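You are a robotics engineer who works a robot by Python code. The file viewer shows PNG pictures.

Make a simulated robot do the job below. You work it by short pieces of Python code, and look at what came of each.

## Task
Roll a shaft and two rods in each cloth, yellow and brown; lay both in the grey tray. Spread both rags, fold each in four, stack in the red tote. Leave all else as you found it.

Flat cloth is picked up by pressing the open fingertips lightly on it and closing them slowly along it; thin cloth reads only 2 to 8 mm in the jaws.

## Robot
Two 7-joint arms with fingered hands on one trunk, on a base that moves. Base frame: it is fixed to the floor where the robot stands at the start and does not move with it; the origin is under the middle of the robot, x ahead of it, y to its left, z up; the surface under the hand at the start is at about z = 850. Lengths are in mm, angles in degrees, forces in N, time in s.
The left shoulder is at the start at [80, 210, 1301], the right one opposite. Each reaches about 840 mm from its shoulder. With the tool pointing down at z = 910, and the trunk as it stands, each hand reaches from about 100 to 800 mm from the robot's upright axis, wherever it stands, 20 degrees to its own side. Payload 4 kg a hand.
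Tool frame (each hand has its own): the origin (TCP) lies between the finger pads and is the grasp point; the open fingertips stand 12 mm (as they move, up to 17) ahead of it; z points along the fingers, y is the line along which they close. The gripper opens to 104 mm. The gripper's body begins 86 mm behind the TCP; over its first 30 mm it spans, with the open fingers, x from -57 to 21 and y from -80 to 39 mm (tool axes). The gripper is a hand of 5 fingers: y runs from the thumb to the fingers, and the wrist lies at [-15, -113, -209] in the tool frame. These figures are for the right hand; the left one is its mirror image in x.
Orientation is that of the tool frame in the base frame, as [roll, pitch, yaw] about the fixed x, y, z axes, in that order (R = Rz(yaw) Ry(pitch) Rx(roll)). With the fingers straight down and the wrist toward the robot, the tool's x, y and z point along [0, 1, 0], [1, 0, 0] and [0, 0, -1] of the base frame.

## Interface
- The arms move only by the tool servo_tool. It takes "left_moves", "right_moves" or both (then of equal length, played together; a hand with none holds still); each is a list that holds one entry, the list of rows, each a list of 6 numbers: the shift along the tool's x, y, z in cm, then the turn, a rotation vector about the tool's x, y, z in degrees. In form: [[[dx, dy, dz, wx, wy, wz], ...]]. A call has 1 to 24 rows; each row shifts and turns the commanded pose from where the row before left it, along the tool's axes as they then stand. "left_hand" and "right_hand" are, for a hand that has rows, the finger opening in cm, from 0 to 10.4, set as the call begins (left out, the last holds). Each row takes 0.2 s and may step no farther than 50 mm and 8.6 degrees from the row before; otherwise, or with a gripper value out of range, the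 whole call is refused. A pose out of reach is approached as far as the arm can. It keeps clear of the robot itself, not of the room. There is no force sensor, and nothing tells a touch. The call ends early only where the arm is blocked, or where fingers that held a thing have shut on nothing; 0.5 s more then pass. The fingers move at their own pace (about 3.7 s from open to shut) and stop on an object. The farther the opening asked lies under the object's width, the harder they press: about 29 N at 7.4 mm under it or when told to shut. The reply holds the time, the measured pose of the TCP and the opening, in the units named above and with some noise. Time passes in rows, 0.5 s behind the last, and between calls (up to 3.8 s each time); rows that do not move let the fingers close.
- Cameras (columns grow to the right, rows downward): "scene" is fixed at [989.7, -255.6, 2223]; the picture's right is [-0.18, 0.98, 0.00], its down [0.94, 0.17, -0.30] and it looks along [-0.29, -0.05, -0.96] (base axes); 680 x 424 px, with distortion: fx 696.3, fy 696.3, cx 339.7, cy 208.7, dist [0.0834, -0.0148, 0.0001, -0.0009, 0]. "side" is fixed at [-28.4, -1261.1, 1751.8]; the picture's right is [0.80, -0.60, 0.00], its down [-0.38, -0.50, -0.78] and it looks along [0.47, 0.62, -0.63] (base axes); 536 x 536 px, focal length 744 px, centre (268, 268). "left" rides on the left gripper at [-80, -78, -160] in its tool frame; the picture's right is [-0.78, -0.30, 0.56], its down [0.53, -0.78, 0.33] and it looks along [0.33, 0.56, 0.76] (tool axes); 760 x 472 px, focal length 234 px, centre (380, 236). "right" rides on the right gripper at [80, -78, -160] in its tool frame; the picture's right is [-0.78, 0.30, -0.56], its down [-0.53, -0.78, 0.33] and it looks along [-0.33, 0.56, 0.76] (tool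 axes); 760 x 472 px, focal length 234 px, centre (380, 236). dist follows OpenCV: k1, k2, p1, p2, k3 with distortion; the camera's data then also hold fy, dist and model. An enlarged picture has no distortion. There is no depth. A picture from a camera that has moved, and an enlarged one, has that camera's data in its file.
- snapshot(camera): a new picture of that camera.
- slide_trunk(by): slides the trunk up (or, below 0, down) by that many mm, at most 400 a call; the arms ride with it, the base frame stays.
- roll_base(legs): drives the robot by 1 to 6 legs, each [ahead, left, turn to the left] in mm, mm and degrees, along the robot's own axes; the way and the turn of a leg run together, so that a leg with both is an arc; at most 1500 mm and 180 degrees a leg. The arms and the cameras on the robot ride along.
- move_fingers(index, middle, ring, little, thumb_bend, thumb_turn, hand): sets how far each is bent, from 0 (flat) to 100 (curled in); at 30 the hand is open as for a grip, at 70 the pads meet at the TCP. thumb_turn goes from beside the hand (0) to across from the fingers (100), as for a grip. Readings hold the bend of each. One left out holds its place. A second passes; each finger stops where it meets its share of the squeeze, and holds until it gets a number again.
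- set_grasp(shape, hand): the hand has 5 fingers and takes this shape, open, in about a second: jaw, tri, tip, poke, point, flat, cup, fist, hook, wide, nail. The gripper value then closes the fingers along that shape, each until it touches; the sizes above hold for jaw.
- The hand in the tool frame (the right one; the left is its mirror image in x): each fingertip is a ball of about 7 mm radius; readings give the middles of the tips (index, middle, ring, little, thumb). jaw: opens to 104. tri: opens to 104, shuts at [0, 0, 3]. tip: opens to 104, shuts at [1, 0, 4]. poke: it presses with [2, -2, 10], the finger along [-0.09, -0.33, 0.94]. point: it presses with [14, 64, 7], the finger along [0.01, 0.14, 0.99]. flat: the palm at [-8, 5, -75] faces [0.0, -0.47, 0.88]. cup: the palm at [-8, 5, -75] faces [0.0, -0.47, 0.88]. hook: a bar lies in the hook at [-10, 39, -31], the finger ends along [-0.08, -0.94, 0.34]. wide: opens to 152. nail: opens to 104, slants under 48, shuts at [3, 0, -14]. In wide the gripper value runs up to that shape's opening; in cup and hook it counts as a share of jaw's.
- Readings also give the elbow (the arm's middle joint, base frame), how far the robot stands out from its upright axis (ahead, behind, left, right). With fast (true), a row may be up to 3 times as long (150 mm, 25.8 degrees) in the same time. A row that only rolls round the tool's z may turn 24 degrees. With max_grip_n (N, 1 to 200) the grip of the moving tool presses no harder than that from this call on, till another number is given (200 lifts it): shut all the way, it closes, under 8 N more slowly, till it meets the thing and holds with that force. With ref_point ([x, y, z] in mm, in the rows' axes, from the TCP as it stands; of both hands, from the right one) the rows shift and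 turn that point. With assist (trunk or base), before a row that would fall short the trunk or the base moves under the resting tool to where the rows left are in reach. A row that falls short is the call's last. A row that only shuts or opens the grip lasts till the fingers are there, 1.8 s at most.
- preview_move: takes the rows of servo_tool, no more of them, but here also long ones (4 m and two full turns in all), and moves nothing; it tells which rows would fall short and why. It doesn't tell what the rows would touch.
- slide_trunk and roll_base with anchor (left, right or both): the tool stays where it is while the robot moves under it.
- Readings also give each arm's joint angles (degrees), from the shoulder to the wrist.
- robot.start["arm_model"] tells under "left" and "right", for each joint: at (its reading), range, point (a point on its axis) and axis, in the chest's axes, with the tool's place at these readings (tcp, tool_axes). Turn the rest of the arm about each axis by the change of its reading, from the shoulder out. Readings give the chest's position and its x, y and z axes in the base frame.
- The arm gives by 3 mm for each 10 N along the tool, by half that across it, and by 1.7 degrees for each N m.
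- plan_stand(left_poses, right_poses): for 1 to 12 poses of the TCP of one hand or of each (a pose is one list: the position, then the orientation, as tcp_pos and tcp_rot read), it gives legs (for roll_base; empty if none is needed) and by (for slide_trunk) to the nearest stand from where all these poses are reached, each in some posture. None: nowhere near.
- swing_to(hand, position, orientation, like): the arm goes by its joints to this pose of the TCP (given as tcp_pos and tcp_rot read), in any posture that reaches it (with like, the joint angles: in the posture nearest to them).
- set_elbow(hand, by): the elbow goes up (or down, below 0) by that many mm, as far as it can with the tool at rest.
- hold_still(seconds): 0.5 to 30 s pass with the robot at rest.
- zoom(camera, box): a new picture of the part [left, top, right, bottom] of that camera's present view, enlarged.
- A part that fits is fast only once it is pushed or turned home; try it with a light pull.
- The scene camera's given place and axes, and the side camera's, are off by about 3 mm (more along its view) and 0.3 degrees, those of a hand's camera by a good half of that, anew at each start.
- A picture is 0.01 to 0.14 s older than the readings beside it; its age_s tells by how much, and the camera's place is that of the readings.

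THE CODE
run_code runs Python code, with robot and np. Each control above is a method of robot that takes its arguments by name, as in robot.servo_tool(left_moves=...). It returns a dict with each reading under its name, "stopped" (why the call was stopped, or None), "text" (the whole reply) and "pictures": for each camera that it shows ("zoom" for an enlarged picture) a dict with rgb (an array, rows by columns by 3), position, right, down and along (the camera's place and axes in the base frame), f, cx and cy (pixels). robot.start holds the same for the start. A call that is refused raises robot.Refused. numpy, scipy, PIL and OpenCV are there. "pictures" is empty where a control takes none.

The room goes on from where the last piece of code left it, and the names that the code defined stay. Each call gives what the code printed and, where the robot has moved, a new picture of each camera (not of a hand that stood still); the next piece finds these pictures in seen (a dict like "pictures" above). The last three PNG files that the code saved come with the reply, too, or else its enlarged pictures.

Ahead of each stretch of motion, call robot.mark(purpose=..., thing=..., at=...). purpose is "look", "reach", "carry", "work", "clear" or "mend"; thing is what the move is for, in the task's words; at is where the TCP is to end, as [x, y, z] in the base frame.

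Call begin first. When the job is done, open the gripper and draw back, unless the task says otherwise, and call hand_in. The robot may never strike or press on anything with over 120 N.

Request:
begin()

```text
The code runs in /workdir/runs/start0.
time: 0.0
left_tcp_pos: [428.3, -12.1, 1007.0]
left_tcp_rot: [-180.0, -0.1, 90.0]
left_opening: 103.8
left_shape: jaw
left_bend: [30.0, 30.0, 30.0, 30.0, 30.0, 97.0]
left_fingertips: [[-5.7, 57.8, 3.0], [11.3, 58.6, 4.1], [27.3, 60.0, -0.1], [43.3, 56.8, -18.8], [0.0, -59.0, 2.0]]
left_joint angles: [-37.8, 21.1, -4.4, 107.5, -22.7, -98.9, 32.8]
left_elbow: [152.0, 156.0, 1014.0]
right_tcp_pos: [337.6, -376.9, 1048.2]
right_tcp_rot: [-179.9, 0.0, 90.1]
right_opening: 103.8
right_shape: jaw
right_bend: [30.0, 30.0, 30.0, 30.0, 30.0, 97.0]
right_fingertips: [[6.1, 58.0, 2.6], [-11.1, 59.0, 4.4], [-28.3, 59.7, 0.0], [-43.5, 56.8, -19.2], [-0.3, -59.7, 1.5]]
right_joint angles: [94.2, 22.8, -47.9, 126.6, 43.3, -105.0, -18.7]
right_elbow: [58.0, -312.0, 1019.0]
trunk travel left (down, up): [-676.0, 164.0]
robot x, y, heading: [1.2, 1.3, -0.0]
stands out: [500.0, 270.0, 300.0, 440.0]
chest position: [2.0, -1.4, 1301.1]
chest axes: [[1.0, 0.0, -0.0016], [0.0, 1.0, 0.0011], [0.0016, -0.0011, 1.0]]
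at 0 s; pictures: scene, right, left, side
```

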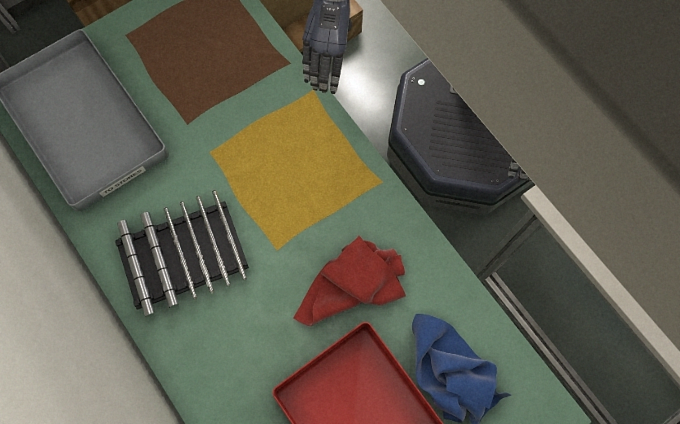

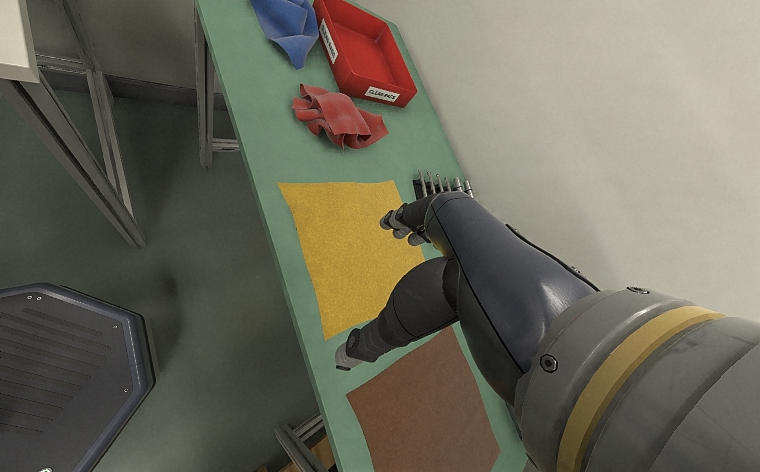

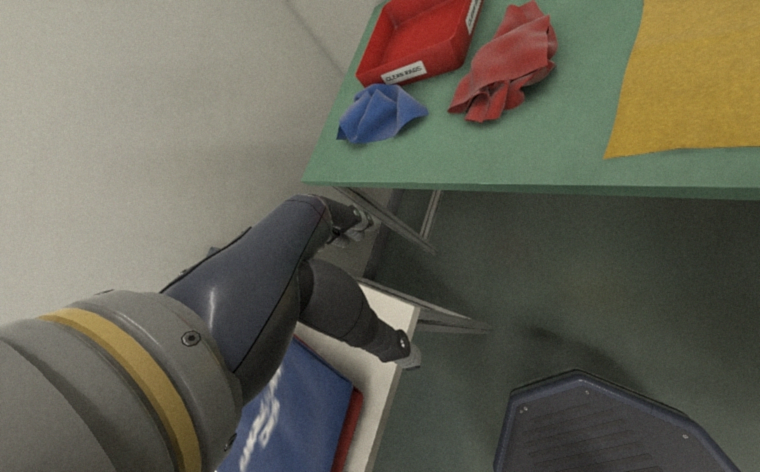

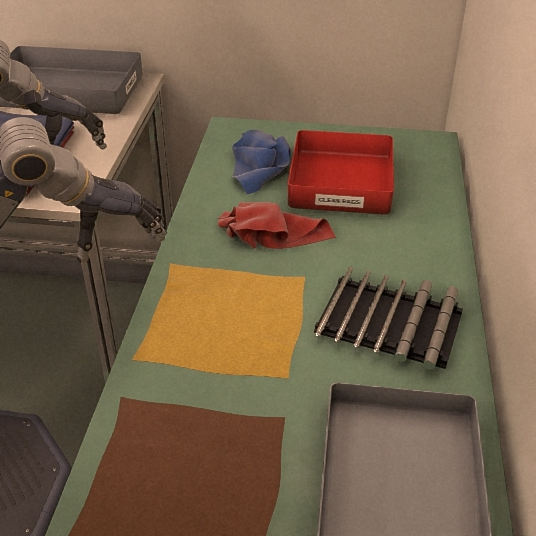

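```python
import json
print(robot.start.keys())
print(robot.start["arm_model"])
for k,v in robot.start["pictures"].items():
    print(k,{a:b for a,b in v.items() if a!='rgb'})
print(robot.start['text'])
z=robot.zoom(camera="scene",box=[100,170,270,330])
z=robot.zoom(camera="side",box=[300,250,480,390])
z=robot.zoom(camera="scene",box=[270,220,530,424])
print(z['text'])
print({a:b for a,b in z['pictures']['zoom'].items() if a!='rgb'}, z['pictures']['zoom']['rgb'].shape)
```

```text
dict_keys(['stopped', 'text', 'time', 'left_tcp_pos', 'left_tcp_rot', 'left_opening', 'left_shape', 'left_bend', 'left_fingertips', 'left_joint angles', 'left_elbow', 'right_tcp_pos', 'right_tcp_rot', 'right_opening', 'right_shape', 'right_bend', 'right_fingertips', 'right_joint angles', 'right_elbow', 'trunk travel left (down, up)', 'robot x, y, heading', 'stands out', 'chest position', 'chest axes', 'pictures', 'arm_model'])
{'left': {'at': [-37.79, 21.11, -4.43, 107.55, -22.66, -98.89, 32.77], 'range': [[-107.0, 107.0], [-66.0, 124.0], [-147.0, 147.0], [2.0, 147.0], [-164.0, 164.0], [-115.0, 115.0], [-172.0, 172.0]], 'point': [[77.8, 211.5, 70.0], [78.0, 211.4, 0.0], [103.7, 191.4, -83.9], [150.0, 157.5, -286.9], [195.0, 114.2, -211.3], [311.1, 5.2, -83.8], [353.4, 5.2, -139.6]], 'axis': [[-0.0016, 0.0011, 1.0], [-0.6128, -0.7902, -0.0001], [-0.286, 0.2217, 0.9322], [-0.6679, -0.7437, -0.0281], [-0.5689, 0.5345, -0.625], [-0.4314, -0.841, -0.3265], [-0.6039, 0.0003, 0.7971]], 'slides': [False, False, False, False, False, False, False], 'tcp': [425.1, -9.9, -292.7], 'tool_axes': [[0.0, 1.0, -0.0004], [1.0, 0.0, 0.0026], [0.0026, -0.0004, -1.0]]}, 'right': {'at': [94.18, 22.76, -47.93, 126.56, 43.26, -104.96, -18.71], 'range': [[-107.0, 107.0], [-66.0, 124.0], [-147.0, 147.0], [2.0, 147.0], [-164.0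, 164.0], [-115.0, 115.0], [-172.0, 172.0]], 'point': [[77.8, -208.5, 70.4], [78.0, -208.6, 0.4], [75.5, -243.4, -82.5], [56.0, -311.3, -281.3], [103.3, -326.6, -196.8], [220.4, -389.4, -42.0], [262.7, -389.4, -97.8]], 'axis': [[0.0016, -0.0011, -1.0], [-0.9973, 0.0729, -0.0016], [-0.0268, -0.3869, -0.9217], [-0.7186, -0.6335, 0.2868], [0.5741, -0.3078, 0.7587], [-0.2544, -0.9479, -0.1919], [0.6036, -0.0006, -0.7973]], 'slides': [False, False, False, False, False, False, False], 'tcp': [334.3, -374.6, -251.0], 'tool_axes': [[-0.0013, 1.0, -0.0017], [1.0, 0.0013, 0.0022], [0.0022, -0.0017, -1.0]]}}
scene {'position': array([ 989.7, -255.6, 2223. ]), 'right': array([-0.1779,  0.9841,  0.    ]), 'down': array([ 0.9401,  0.1699, -0.2955]), 'along': array([-0.2908, -0.0526, -0.9553]), 'f': 696.3, 'cx': 339.7, 'cy': 208.7, 'fy': 696.3, 'dist': array([ 0.0834, -0.0148,  0.0001, -0.0009,  0.    ]), 'model': 'radial', 'age_s': 0.044}
right {'position': array([ 260.3, -297.3, 1208.9]), 'right': array([ 0.2973, -0.7764,  0.5558]), 'down': array([-0.7772, -0.5349, -0.3315]), 'along': array([ 0.5546, -0.3334, -0.7624]), 'f': 234.0, 'cx': 380.0, 'cy': 236.0, 'age_s': 0.029}
left {'position': array([ 350.8,  -92.8, 1166.9]), 'right': array([-0.2973, -0.775 , -0.5576]), 'down': array([-0.7768,  0.536 , -0.3306]), 'along': array([ 0.5551,  0.3349, -0.7614]), 'f': 234.0, 'cx': 380.0, 'cy': 236.0, 'age_s': 0.027}
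side {'position': array([  -28.4, -1261.1,  1751.8]), 'right': array([ 0.8018, -0.5976,  0.    ]), 'down': array([-0.3753, -0.5036, -0.7782]), 'along': array([ 0.465 ,  0.6239, -0.628 ]), 'f': 743.9, 'cx': 268.0, 'cy': 268.0, 'age_s': 0.045}
time: 0.0
left_tcp_pos: [428.3, -12.1, 1007.0]
left_tcp_rot: [-180.0, -0.1, 90.0]
left_opening: 103.8
left_shape: jaw
left_bend: [30.0, 30.0, 30.0, 30.0, 30.0, 97.0]
left_fingertips: [[-5.7, 57.8, 3.0], [11.3, 58.6, 4.1], [27.3, 60.0, -0.1], [43.3, 56.8, -18.8], [0.0, -59.0, 2.0]]
left_joint angles: [-37.8, 21.1, -4.4, 107.5, -22.7, -98.9, 32.8]
left_elbow: [152.0, 156.0, 1014.0]
right_tcp_pos: [337.6, -376.9, 1048.2]
right_tcp_rot: [-179.9, 0.0, 90.1]
right_opening: 103.8
right_shape: jaw
right_bend: [30.0, 30.0, 30.0, 30.0, 30.0, 97.0]
right_fingertips: [[6.1, 58.0, 2.6], [-11.1, 59.0, 4.4], [-28.3, 59.7, 0.0], [-43.5, 56.8, -19.2], [-0.3, -59.7, 1.5]]
right_joint angles: [94.2, 22.8, -47.9, 126.6, 43.3, -105.0, -18.7]
right_elbow: [58.0, -312.0, 1019.0]
trunk travel left (down, up): [-676.0, 164.0]
robot x, y, heading: [1.2, 1.3, -0.0]
stands out: [500.0, 270.0, 300.0, 440.0]
chest position: [2.0, -1.4, 1301.1]
chest axes: [[1.0, 0.0, -0.0016], [0.0, 1.0, 0.0011], [0.0016, -0.0011, 1.0]]
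2.09 times; it has an f, cx and cy of its own
{'position': array([ 989.7, -255.6, 2223. ]), 'right': array([-0.1779,  0.9841,  0.    ]), 'down': array([ 0.9401,  0.1699, -0.2955]), 'along': array([-0.2908, -0.0526, -0.9553]), 'f': 1456.7, 'cx': 214.7, 'cy': -23.5, 'age_s': 0.044} (423, 680, 3)
at 0 s; pictures: 002_zoom.png, 003_zoom.png, 004_zoom.png
```

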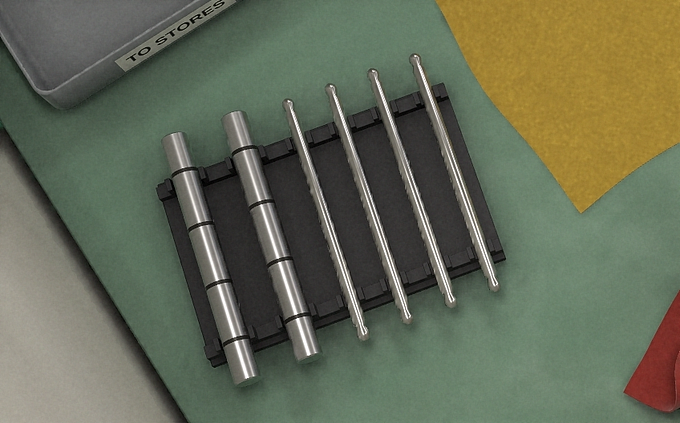

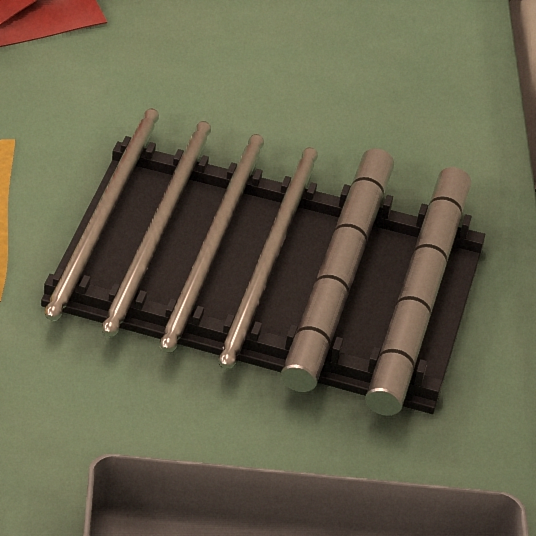

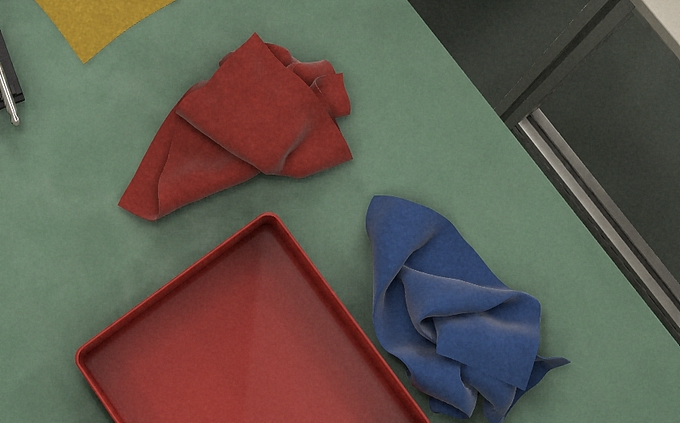

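```python
import cv2
from PIL import Image
from scipy.spatial.transform import Rotation as Rot
np.set_printoptions(precision=1,suppress=True,linewidth=150)
def ray(c,u,v):
    x=(u-c['cx'])/c['f']; y=(v-c['cy'])/c.get('fy',c['f'])
    if 'dist' in c:
        K=np.array([[c['f'],0,c['cx']],[0,c.get('fy',c['f']),c['cy']],[0,0,1.]])
        x,y=cv2.undistortPoints(np.array([[[u,v]]],float),K,np.array(c['dist'],float))[0,0]
    d=np.array(c['along'])+x*np.array(c['right'])+y*np.array(c['down'])
    return np.array(c['position'],float),d/np.linalg.norm(d)
def bp(c,u,v,z):
    o,d=ray(c,u,v); return o+d*(z-o[2])/d[2]
def proj(c,P):
    P=np.asarray(P,float); q=P-np.array(c['position'])
    x=q@np.array(c['right']); y=q@np.array(c['down']); zz=q@np.array(c['along'])
    x=x/zz;y=y/zz
    if 'dist' in c:
        k1,k2,p1,p2,k3=c['dist']; r2=x*x+y*y; f=1+k1*r2+k2*r2*r2+k3*r2**3
        x,y=x*f+2*p1*x*y+p2*(r2+2*x*x), y*f+p1*(r2+2*y*y)+2*p2*x*y
    u=c['cx']+c['f']*x; v=c['cy']+c.get('fy',c['f'])*y
    u=np.where(zz>0,u,-1e4)
    return np.stack([u,v],-1)
def tri(*obs):
    A=np.zeros((3,3));b=np.zeros(3);R=[]
    for c,u,v in obs:
        o,d=ray(c,u,v);M=np.eye(3)-np.outer(d,d);A+=M;b+=M@o;R.append((o,M))
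    p=np.linalg.solve(A,b)
    return p,np.array([np.linalg.norm(M@(p-o)) for o,M in R])
def save(img,name):
    Image.fromarray(np.clip(img,0,255).astype(np.uint8)).save(name)
def zm(cam,box):
    return robot.zoom(camera=cam,box=[float(b) for b in box])['pictures']['zoom']
S0=robot.start['pictures']
z1=zm('side',[0,20,180,200])
z2=zm('side',[200,100,420,280])
z3=zm('left',[200,270,460,472])
```

```text
at 0 s; pictures: 005_zoom.png, 006_zoom.png, 007_zoom.png
```

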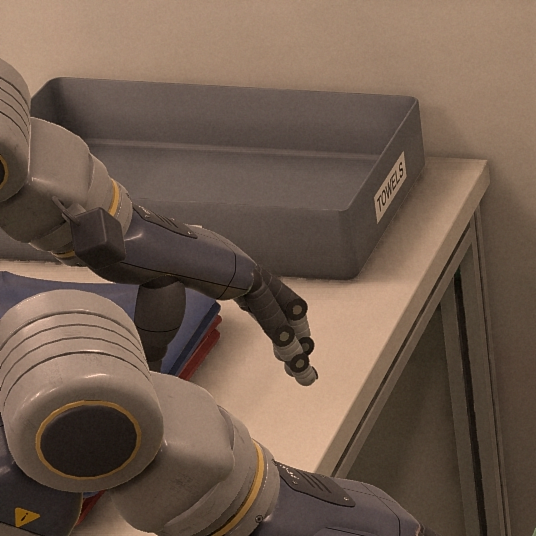

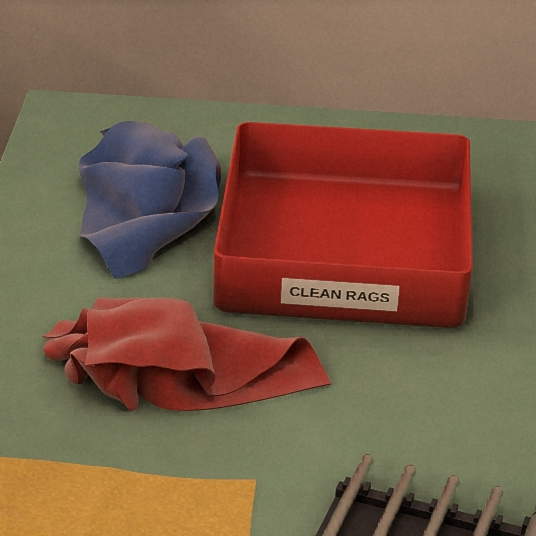

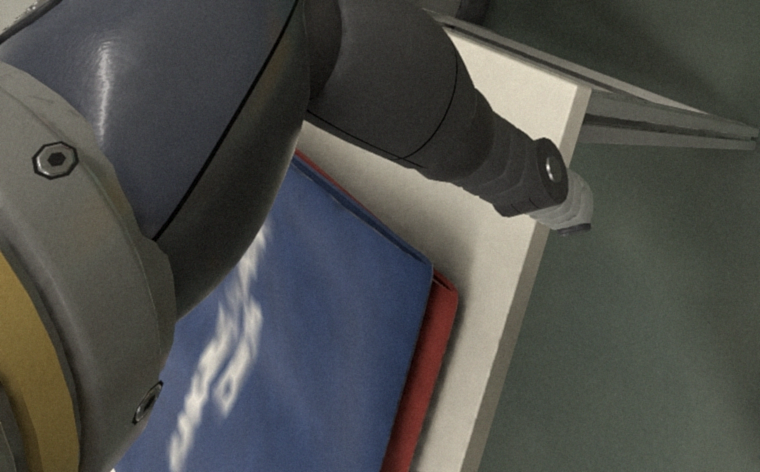

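```python
sc,sd,L,Rr=S0['scene'],S0['side'],S0['left'],S0['right']
pts={'y_NL':[(sc,381,181),(sd,170,264),(Rr,278,183),(L,605,158)],
'y_FL':[(sc,278.5,250),(sd,305,277),(Rr,394,180)],
'y_FR':[(sc,210.5,153),(sd,289,378)],
'y_NR':[(sc,315,90),(sd,133,358.5),(Rr,326,339)],
'b_NL':[(sc,290,63),(sd,121,398),(Rr,346,395)],
'b_FL':[(sc,188,124),(sd,285,417.5),(Rr,452,326)],
'tab_NL':[(sd,211,117.5),(L,302,180)]}
for k,o in pts.items(): print(k,*tri(*o))
```

```text
y_NL [ 492.8 -250.6  851.8] [7.8 5.  2.3 2. ]
y_FL [ 678.  -435.2  852.7] [3.2 3.2 1.4]
y_FR [ 497.3 -618.4  851.7] [3.3 3.3]
y_NR [ 312.5 -430.3  853. ] [4.4 3.  2.9]
b_NL [ 257.  -494.4  850.7] [5.8 4.  2.5]
b_FL [ 438.2 -681.8  852.2] [5.6 3.8 5.8]
tab_NL [879.2 200.1 857.7] [2.8 2.8]
at 0 s; pictures: none, as the robot has not moved
```

```python
ZT=851.
for c,uv in [(sc,(262,0)),(sc,(591,423)),(sc,(400,176)),(sd,(211,117.5)),(sd,(48,535)),(sd,(456,132)),(sd,(514,535)),(sc,(0,135)),(sc,(186,423)),(sc,(0,75)),(sc,(85,22)),(L,(302,180)),(L,(759,188)),(Rr,(196,0)),(Rr,(341,471))]:
    print(uv,bp(c,*uv,ZT))
def ortho(c,org,ex,ey,xr,yr,z,s=1.0):
    # image: up = +ex, left = +ey
    xs=np.arange(xr[1],xr[0],-1/s); ys=np.arange(yr[1],yr[0],-1/s)
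    X,Y=np.meshgrid(xs,ys,indexing='ij')
    P=np.array([org[0],org[1],0])+X[...,None]*np.array([ex[0],ex[1],0])+Y[...,None]*np.array([ey[0],ey[1],0]); P[...,2]=z
    uv=proj(c,P).astype(np.float32)
    return cv2.remap(c['rgb'],uv[...,0],uv[...,1],cv2.INTER_CUBIC)
save(ortho(sc,(0,0),(1,0),(0,1),(-300,1400),(-1200,600),ZT,0.5),'a.png')
save(ortho(sd,(0,0),(1,0),(0,1),(-300,1400),(-1200,600),ZT,0.5),'b.png')
```

```text
(262, 0) [ 118.9 -590.8  851. ]
(591, 423) [898.5 201.8 851. ]
(400, 176) [ 479.2 -219.7  851. ]
(211, 117.5) [889.5 215.9 851. ]
(48, 535) [  64.1 -645.7  851. ]
(456, 132) [1337.  -213.4  851. ]
(514, 535) [  562.8 -1017.3   851. ]
(0, 135) [  539.6 -1058.    851. ]
(186, 423) [1034.2 -538.5  851. ]
(0, 75) [  406.3 -1100.7   851. ]
(85, 22) [ 247.2 -961.4  851. ]
(302, 180) [885.4 203.1 851. ]
(759, 188) [ 396.9 -296.6  851. ]
(196, 0) [717.3  40.5 851. ]
(341, 471) [ 177.3 -520.6  851. ]
at 0 s; pictures: a.png, b.png
```

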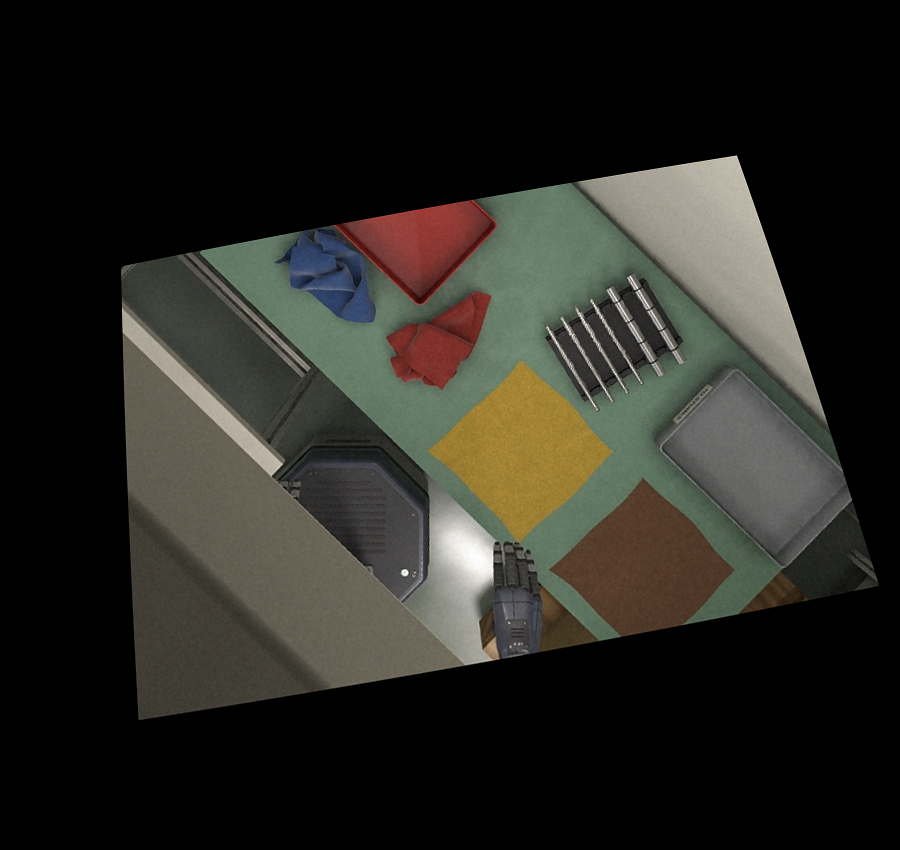

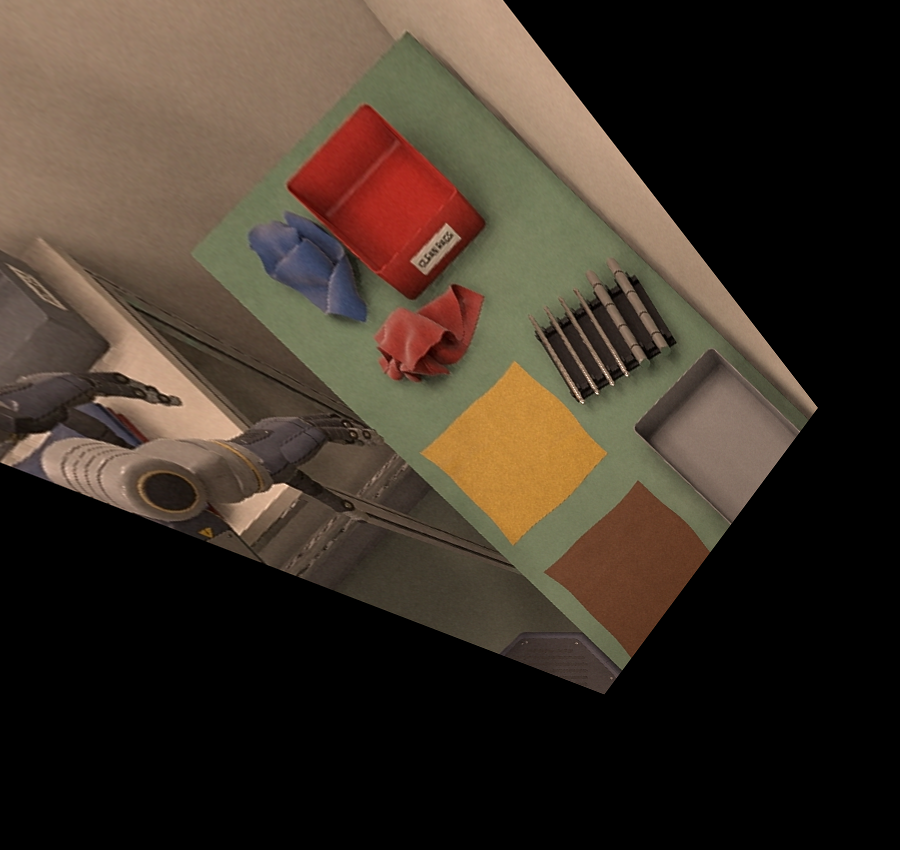

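```python
TH=np.radians(-44.2)
EA=np.array([np.cos(TH),np.sin(TH),0]);EB=np.array([-np.sin(TH),np.cos(TH),0]);EZ=np.array([0,0,1.])
TM=np.stack([EA,EB,EZ],1)   # table->base
def T2B(p): return np.asarray(p,float)@TM.T
def B2T(p): return np.asarray(p,float)@TM
def grid(img,xr,yr,s,step=50):
    img=np.ascontiguousarray(img).copy(); ov=img.copy()
    for a in np.arange(np.ceil(xr[0]/step)*step,xr[1],step):
        r=int((xr[1]-a)*s); cv2.line(ov,(0,r),(img.shape[1],r),(255,255,255),1)
    for b in np.arange(np.ceil(yr[0]/step)*step,yr[1],step):
        cc=int((yr[1]-b)*s); cv2.line(ov,(cc,0),(cc,img.shape[0]),(255,255,255),1)
    img=cv2.addWeighted(img,0.8,ov,0.2,0)
    for a in np.arange(np.ceil(xr[0]/step)*step,xr[1],step):
        r=int((xr[1]-a)*s); cv2.putText(img,str(int(a)),(2,r+4),0,0.4,(255,255,0),1)
    for b in np.arange(np.ceil(yr[0]/step)*step,yr[1],step):
        cc=int((yr[1]-b)*s); cv2.putText(img,str(int(b)),(cc-12,12),0,0.4,(255,255,0),1)
    return img
def tmap(c,ar,br,z=None,s=1.0,step=50):
    z=ZT if z is None else z
    return grid(ortho(c,(0,0),EA,EB,ar,br,z,s),ar,br,s,step)
save(tmap(sc,(400,1200),(-800,900),s=0.8,step=100),'a.png')
save(tmap(sd,(400,1200),(-800,900),s=0.8,step=100),'b.png')
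z=zm('scene',[230,0,560,230]); save(z['rgb'],'c.png')
for k,o in pts.items(): print(k,B2T(tri(*o)[0]))
```

```text
y_NL [528.  163.9 851.8]
y_FL [789.5 160.7 852.7]
y_FR [787.7 -96.6 851.7]
y_NR [524.  -90.7 853. ]
b_NL [ 528.9 -175.3  850.7]
b_FL [ 789.5 -183.3  852.2]
tab_NL [490.9 756.4 857.7]
at 0 s; pictures: a.png, b.png, c.png
```

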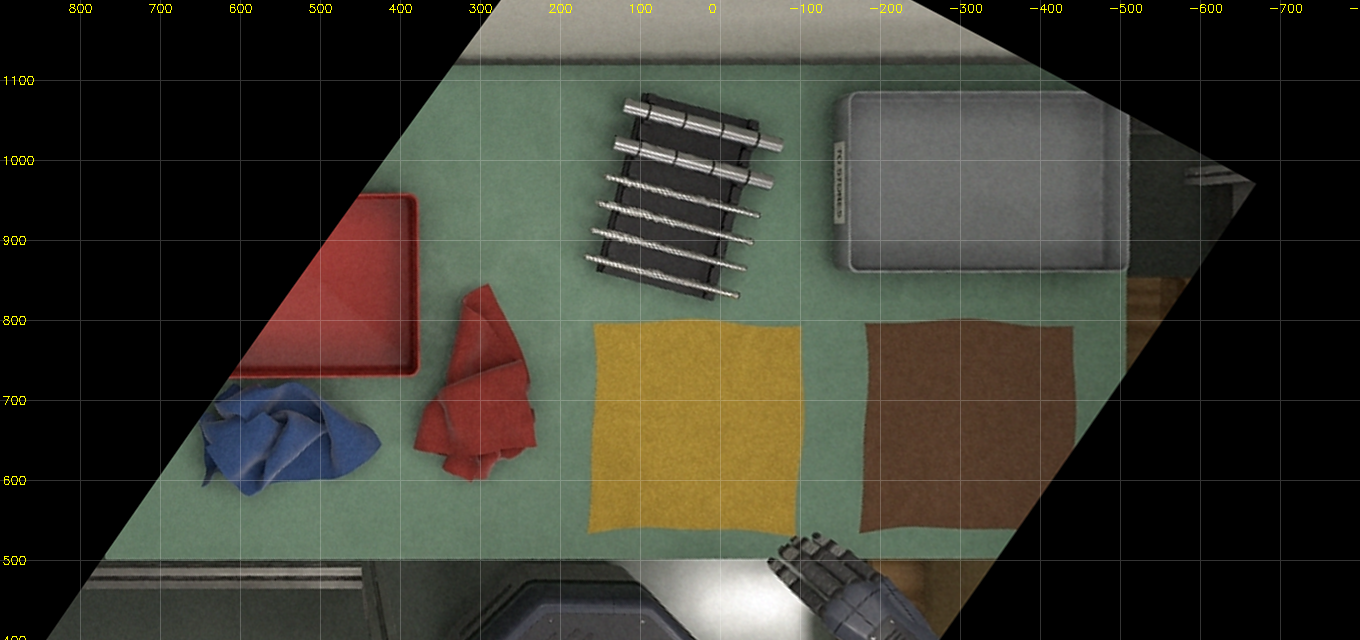

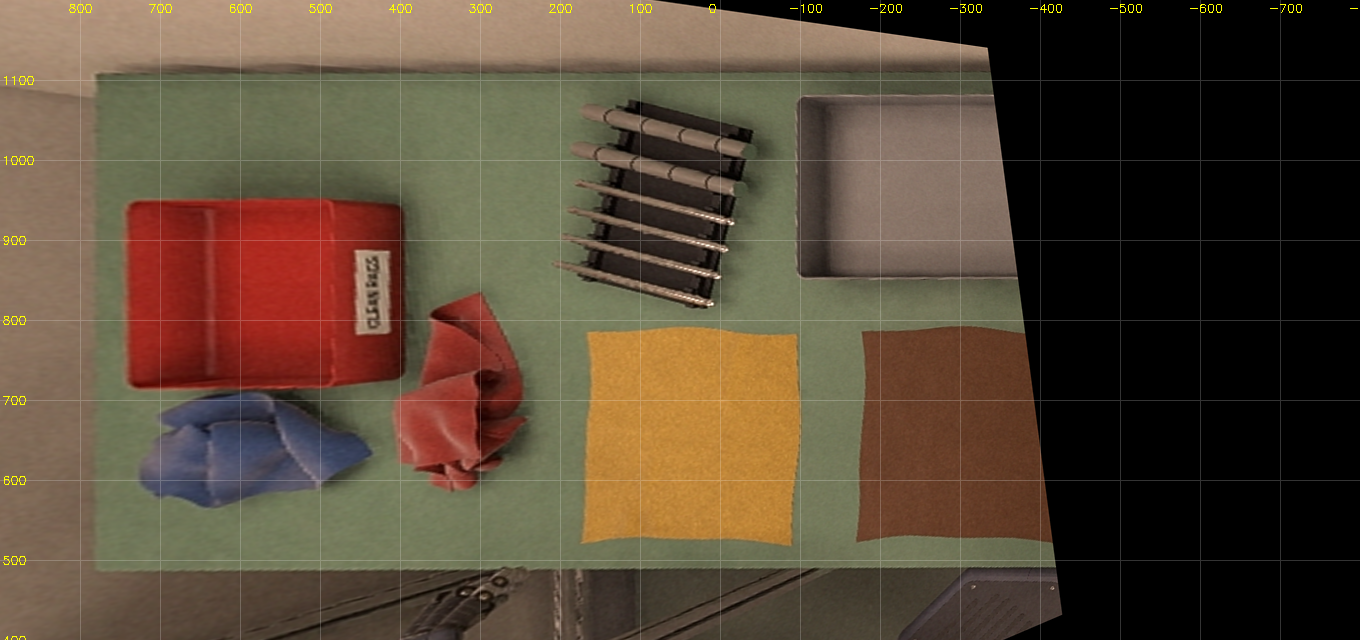

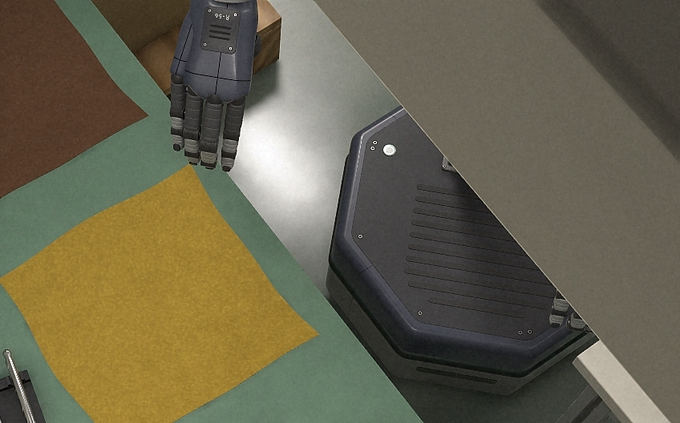

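```python
p,r=tri((sc,522.5,198),(L,420,307),(Rr,38,80)); print('white corner',p,B2T(p),r)
zw=p[2]
for c,uv in [(sc,(522,198)),(sc,(537,186)),(sc,(679,378)),(sd,(164,75)),(sd,(78,211)),(sd,(0,205)),(L,(378,465)),(L,(360,283))]:
    print(uv,B2T(bp(c,*uv,zw)))
print('floor')
for c,uv in [(sc,(361,40)),(sc,(349,49)),(Rr,(277,428)),(Rr,(293,455)),(Rr,(135,245)),(Rr,(203,165)),(L,(430,250)),(L,(490,330))]:
    print(uv,B2T(bp(c,*uv,0)))
z=zm('scene',[260,0,400,90]); save(z['rgb'],'a.png'); zc=z
z=zm('right',[200,380,400,472]); save(z['rgb'],'b.png'); zr=z
save(tmap(Rr,(-400,1200),(-1000,1000),z=0,s=0.5,step=100),'c.png')
```

```text
white corner [457.   51.3 793.5] [291.8 355.4 793.5] [4.8 2.  5.6]
(522, 198) [297.9 355.1 793.5]
(537, 186) [254.4 352.8 793.5]
(679, 378) [291.4 816.1 793.5]
(164, 75) [ 270.8 1133.3  793.5]
(78, 211) [250.  401.  793.5]
(0, 205) [ 64.9 401.  793.5]
(378, 465) [ 57.3 343.8 793.5]
(360, 283) [292.1 494.2 793.5]
floor
(361, 40) [  56.5 -524.5    0. ]
(349, 49) [ 112.7 -520.3    0. ]
(277, 428) [ 532.6 -464.4    0. ]
(293, 455) [ 561.2 -587.8    0. ]
(135, 245) [245.2 394.    0. ]
(203, 165) [522.7 742.    0. ]
(430, 250) [547.8 767.3   0. ]
(490, 330) [260.1 385.2   0. ]
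at 0 s; pictures: a.png, b.png, c.png
```

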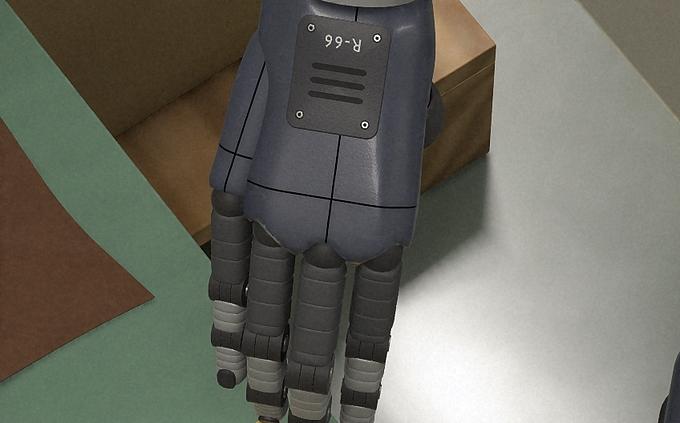

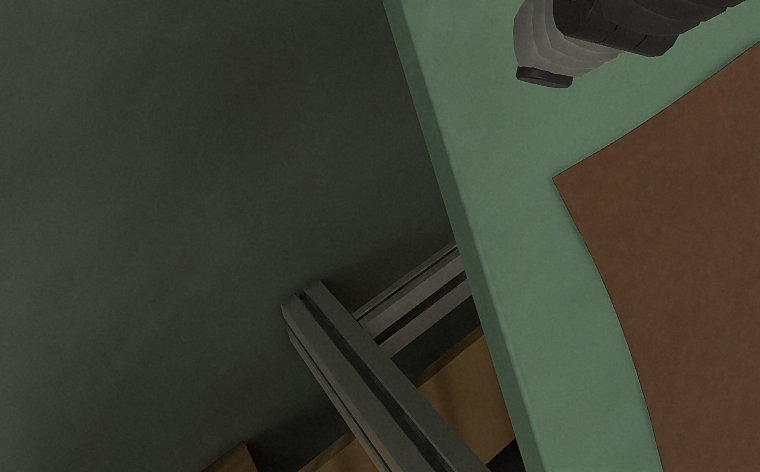

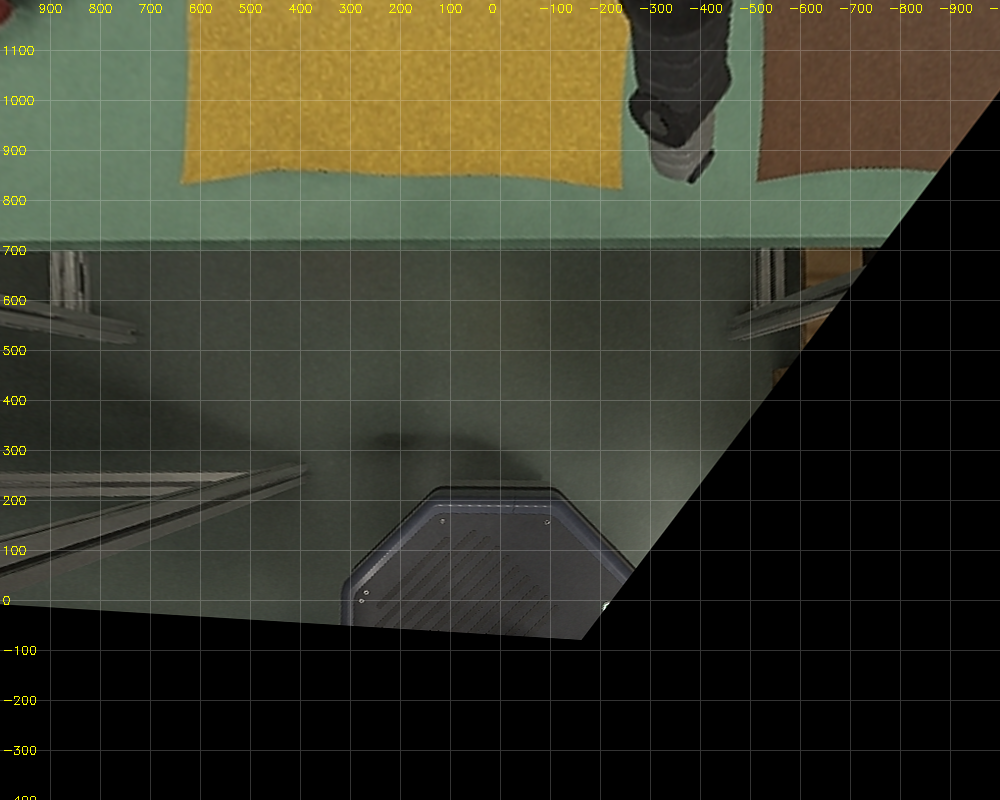

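```python
za=zm('side',[215,180,340,270]); 
zb=zm('side',[215,115,305,205]); 
zc=zm('scene',[285,230,425,330]); 
```

```text
at 0 s; pictures: 011_zoom.png, 012_zoom.png, 013_zoom.png
```

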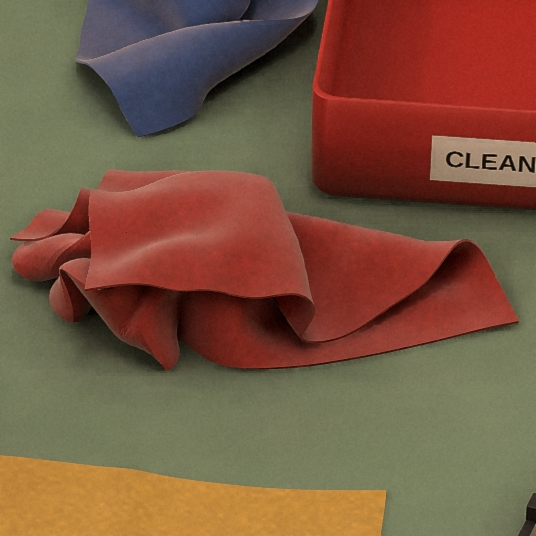

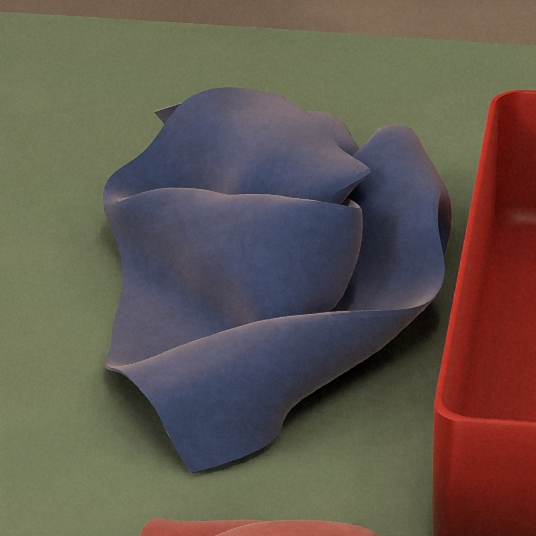

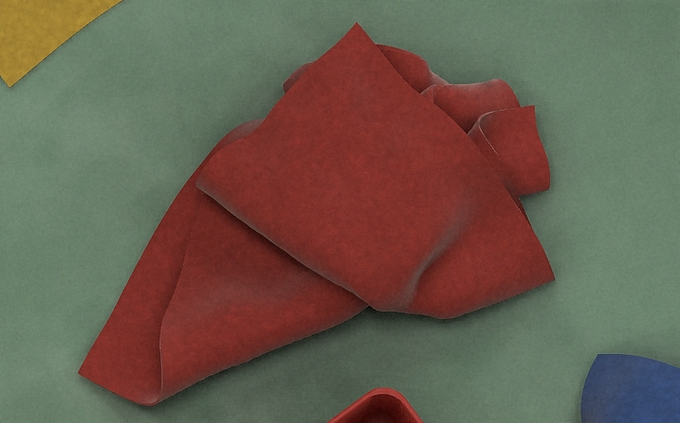

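```python
rk_sc=zm('scene',[105,185,260,322]); 
rk_sd=zm('side',[308,255,468,380]); 
rk_r=zm('right',[390,150,500,215]); 
```

```text
at 0 s; pictures: 014_zoom.png, 015_zoom.png, 016_zoom.png
```

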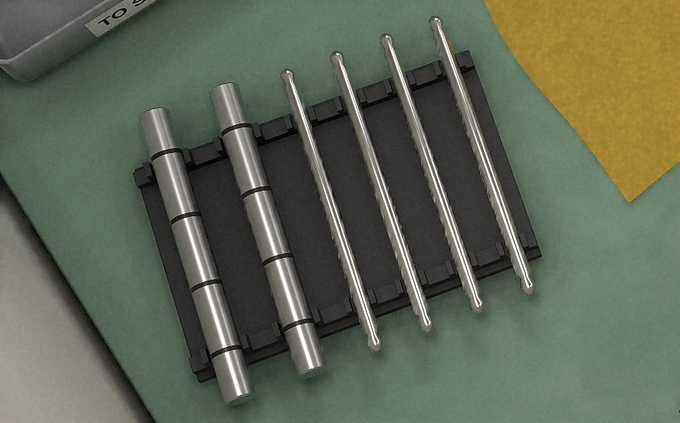

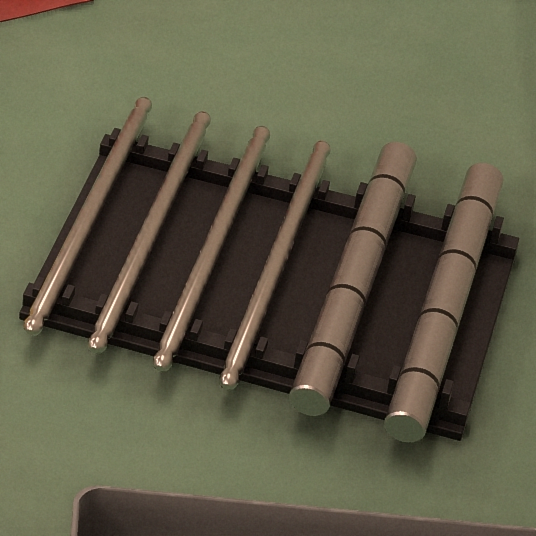

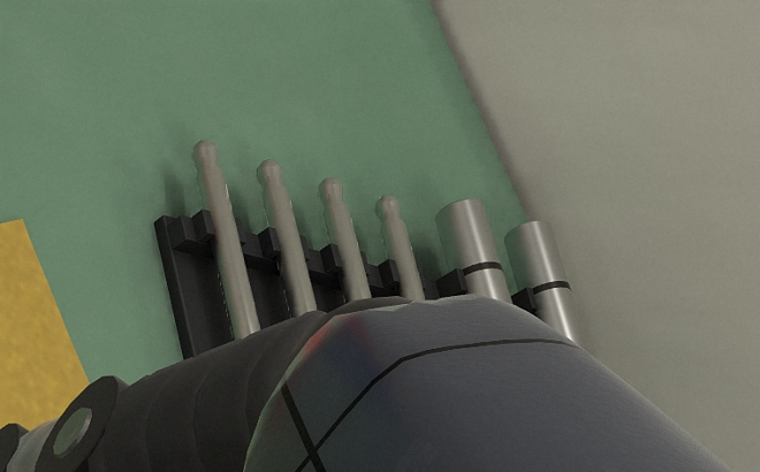

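```python
def zat(cam,P,half,c0=None):
    c=c0 or robot.snapshot(camera=cam)['pictures'][cam]
    u,v=proj(c,P); H,W=c['rgb'].shape[:2]
    hw=half; hh=half*H/W
    u=np.clip(u,hw,W-hw); v=np.clip(v,hh,H-hh)
    return zm(cam,[u-hw,v-hh,u+hw,v+hh])
corn={'yNL':(528,164),'yFL':(790,161),'yFR':(788,-97),'yNR':(524,-91),'bNL':(529,-175),'bFL':(790,-183)}
vis={'yNL':['scene','side','right','left'],'yFL':['scene','side','right'],'yFR':['scene','side'],'yNR':['scene','side','right'],'bNL':['scene','side','right'],'bFL':['scene','side','right']}
tiles=[];meta=[]
for k,(a,b) in corn.items():
    for cam in vis[k]:
        P=T2B([a,b,852]); H,W=S0[cam]['rgb'].shape[:2]
        z=zat(cam,P,W/12,S0[cam]); u,v=proj(z,P); u0,v0=int(u)-80,int(v)-80
        im=np.pad(z['rgb'],((200,200),(200,200),(0,0)))[v0+200:v0+360,u0+200:u0+360].copy()
        cv2.putText(im,k+cam,(2,12),0,0.4,(255,255,255),1)
        tiles.append(im);meta.append((k,cam,z,u0,v0))
print(len(tiles))
save(np.vstack([np.hstack(tiles[i*6:i*6+6]) for i in range(3)]),'a.png')
```

```text
18
at 0 s; pictures: a.png
```

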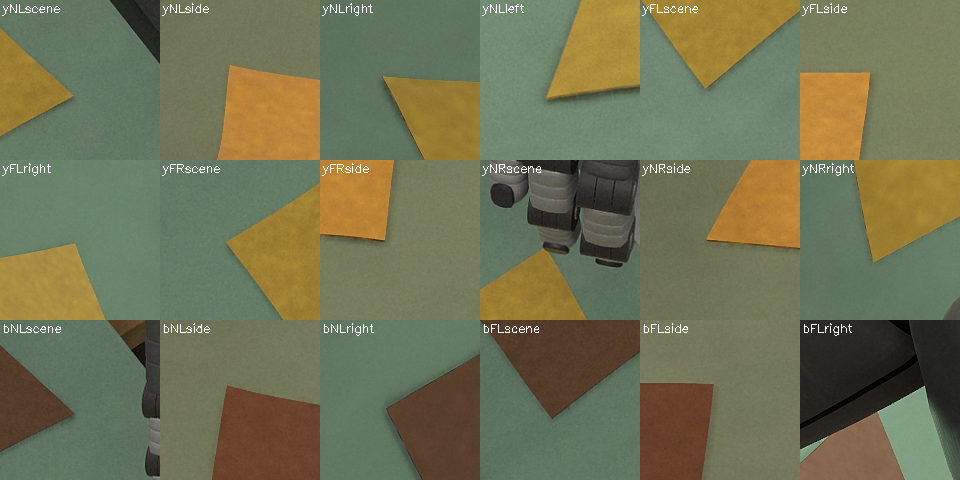

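```python
from scipy.optimize import least_squares
px=[(73.5,97),(230,66),(383,76),(546,99),(706,89),(870,72.5),(76,243.5),(226,242),(385,240),(546,248),(707,239.5),(873.5,262),(74.5,413.5),(227,386),(386,408),(552,418.5),(713,384)]
OBS=[]
for i,(x,y) in enumerate(px):
    k,cam,z,u0,v0=meta[i]; OBS.append((k,cam,z,u0+x-160*(i%6),v0+y-160*(i//6)))
for i,(r,l,r2,l2,l3) in enumerate(zip([(436,22),(387,39),(337,57),(288,75)],[(529,289),(477,307),(426,326),(376,345)],[(33,324),(97,342),(163,360),(229,378)],[(143,104),(202,119),(261,133),(321,148)],[(205,151),(270,170),(330,188),(387,205)])):
    OBS+=[(f'r{i}R','scene',rk_sc,*r),(f'r{i}L','scene',rk_sc,*l),(f'r{i}R','side',rk_sd,*r2),(f'r{i}L','side',rk_sd,*l2),(f'r{i}L','right',rk_r,*l3)]
CORR={k:np.zeros(6) for k in ['scene','side','left','right']}
def corr(c,cam,x=None):
    x=CORR[cam] if x is None else x
    c=dict(c); F=np.stack([c['right'],c['down'],c['along']],1)
    c['position']=np.array(c['position'])+F@x[:3]
    F=F@Rot.from_rotvec(np.radians(x[3:])).as_matrix()
    c['right'],c['down'],c['along']=F.T
    return c
def bundle(OBS,flat=None):
    cams=list(CORR); names=sorted({o[0] for o in OBS})
    P0=[tri(*[(corr(o[2],o[1]),o[3],o[4]) for o in OBS if o[0]==n])[0] for n in names]
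    def res(x):
        r=[]
        cx={c:x[6*i:6*i+6] for i,c in enumerate(cams)}; P=dict(zip(names,x[24:-1].reshape(-1,3)))
        for n,cam,c,u,v in OBS: r+=list((proj(corr(c,cam,cx[cam]),P[n])-[u,v])/1.5)
        for c in cams:
            s=1 if c in('scene','side') else 0.55
            r+=list(cx[c]/(s*np.array([3,3,5,.3,.3,.3])))
        for n in names:
            if n[0] in 'yb': r.append((P[n][2]-x[-1])/0.5)
        return np.array(r)
    x0=np.r_[np.concatenate([CORR[c] for c in cams]),np.ravel(P0),852]
    s=least_squares(res,x0)
    for i,c in enumerate(cams): CORR[c]=s.x[6*i:6*i+6]
    print('rms',np.sqrt(np.mean(s.fun[:2*len(OBS)]**2))*1.5,'z',s.x[-1]); 
    for c in cams: print(c,np.round(CORR[c],2).tolist())
    return dict(zip(names,s.x[24:-1].reshape(-1,3)))
PT=bundle(OBS)
for n,p in PT.items(): print(n,B2T(p))
a,b=corr(rk_sc,'scene'),corr(rk_sd,'side')
for n,o in {'s0R':[(a,224,89),(b,310,401)],'s0L':[(a,313,372),(b,400,156)],'s1R':[(a,154,114),(b,404,427)],'s1L':[(a,240,398),(b,486,178)],
  'rackNR':[(a,470,50),(b,20,316)],'rackFL':[(a,199,380),(b,518,241)]}.items():
    p,r=tri(*o); print(n,B2T(p),r)
print('scale mm/px sc',np.linalg.norm(PT['r0R']-a['position'])/a['f'],'sd',np.linalg.norm(T2B([970,-50,875])-b['position'])/b['f'])
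```

```text
rms 0.37935519961480035 z 851.2602661189046
scene [1.13, -0.28, -0.44, 0.23, 0.19, -0.2]
side [-0.21, 0.27, -0.34, -0.14, 0.03, -0.07]
left [0.06, -0.08, -0.23, 0.01, 0.01, -0.0]
right [0.16, -0.05, 0.7, -0.07, 0.04, 0.02]
bFL [ 788.6 -181.2  851.1]
bNL [ 525.7 -174.9  851.4]
r0L [872.1 173.2 869.5]
r0R [824.5 -12.4 870.4]
r1L [905.2 164.5 869.5]
r1R [857.3 -21.1 870.4]
r2L [937.9 156.2 869.4]
r2R [890.7 -29.5 870.5]
r3L [970.6 147.8 869.3]
r3R [923.5 -37.6 870.3]
yFL [787.6 159.2 851.4]
yFR [ 784.8 -101.4  851.3]
yNL [524.7 165.2 851.3]
yNR [521.7 -95.1 851.1]
s0R [962.5 -52.1 874.1] [0.3 0.3]
s0L [1012.1  140.5  874.4] [0.5 0.5]
s1R [1007.8  -63.6  874.2] [0.2 0.2]
s1L [1057.7  128.1  874.4] [0.3 0.3]
rackNR [816.3  10.6 853. ] [0.6 0.6]
rackFL [1075.2   98.4  857.4] [0.4 0.4]
scale mm/px sc 0.672223173686186 sd 0.49887502499110165
at 0 s; pictures: none, as the robot has not moved
```

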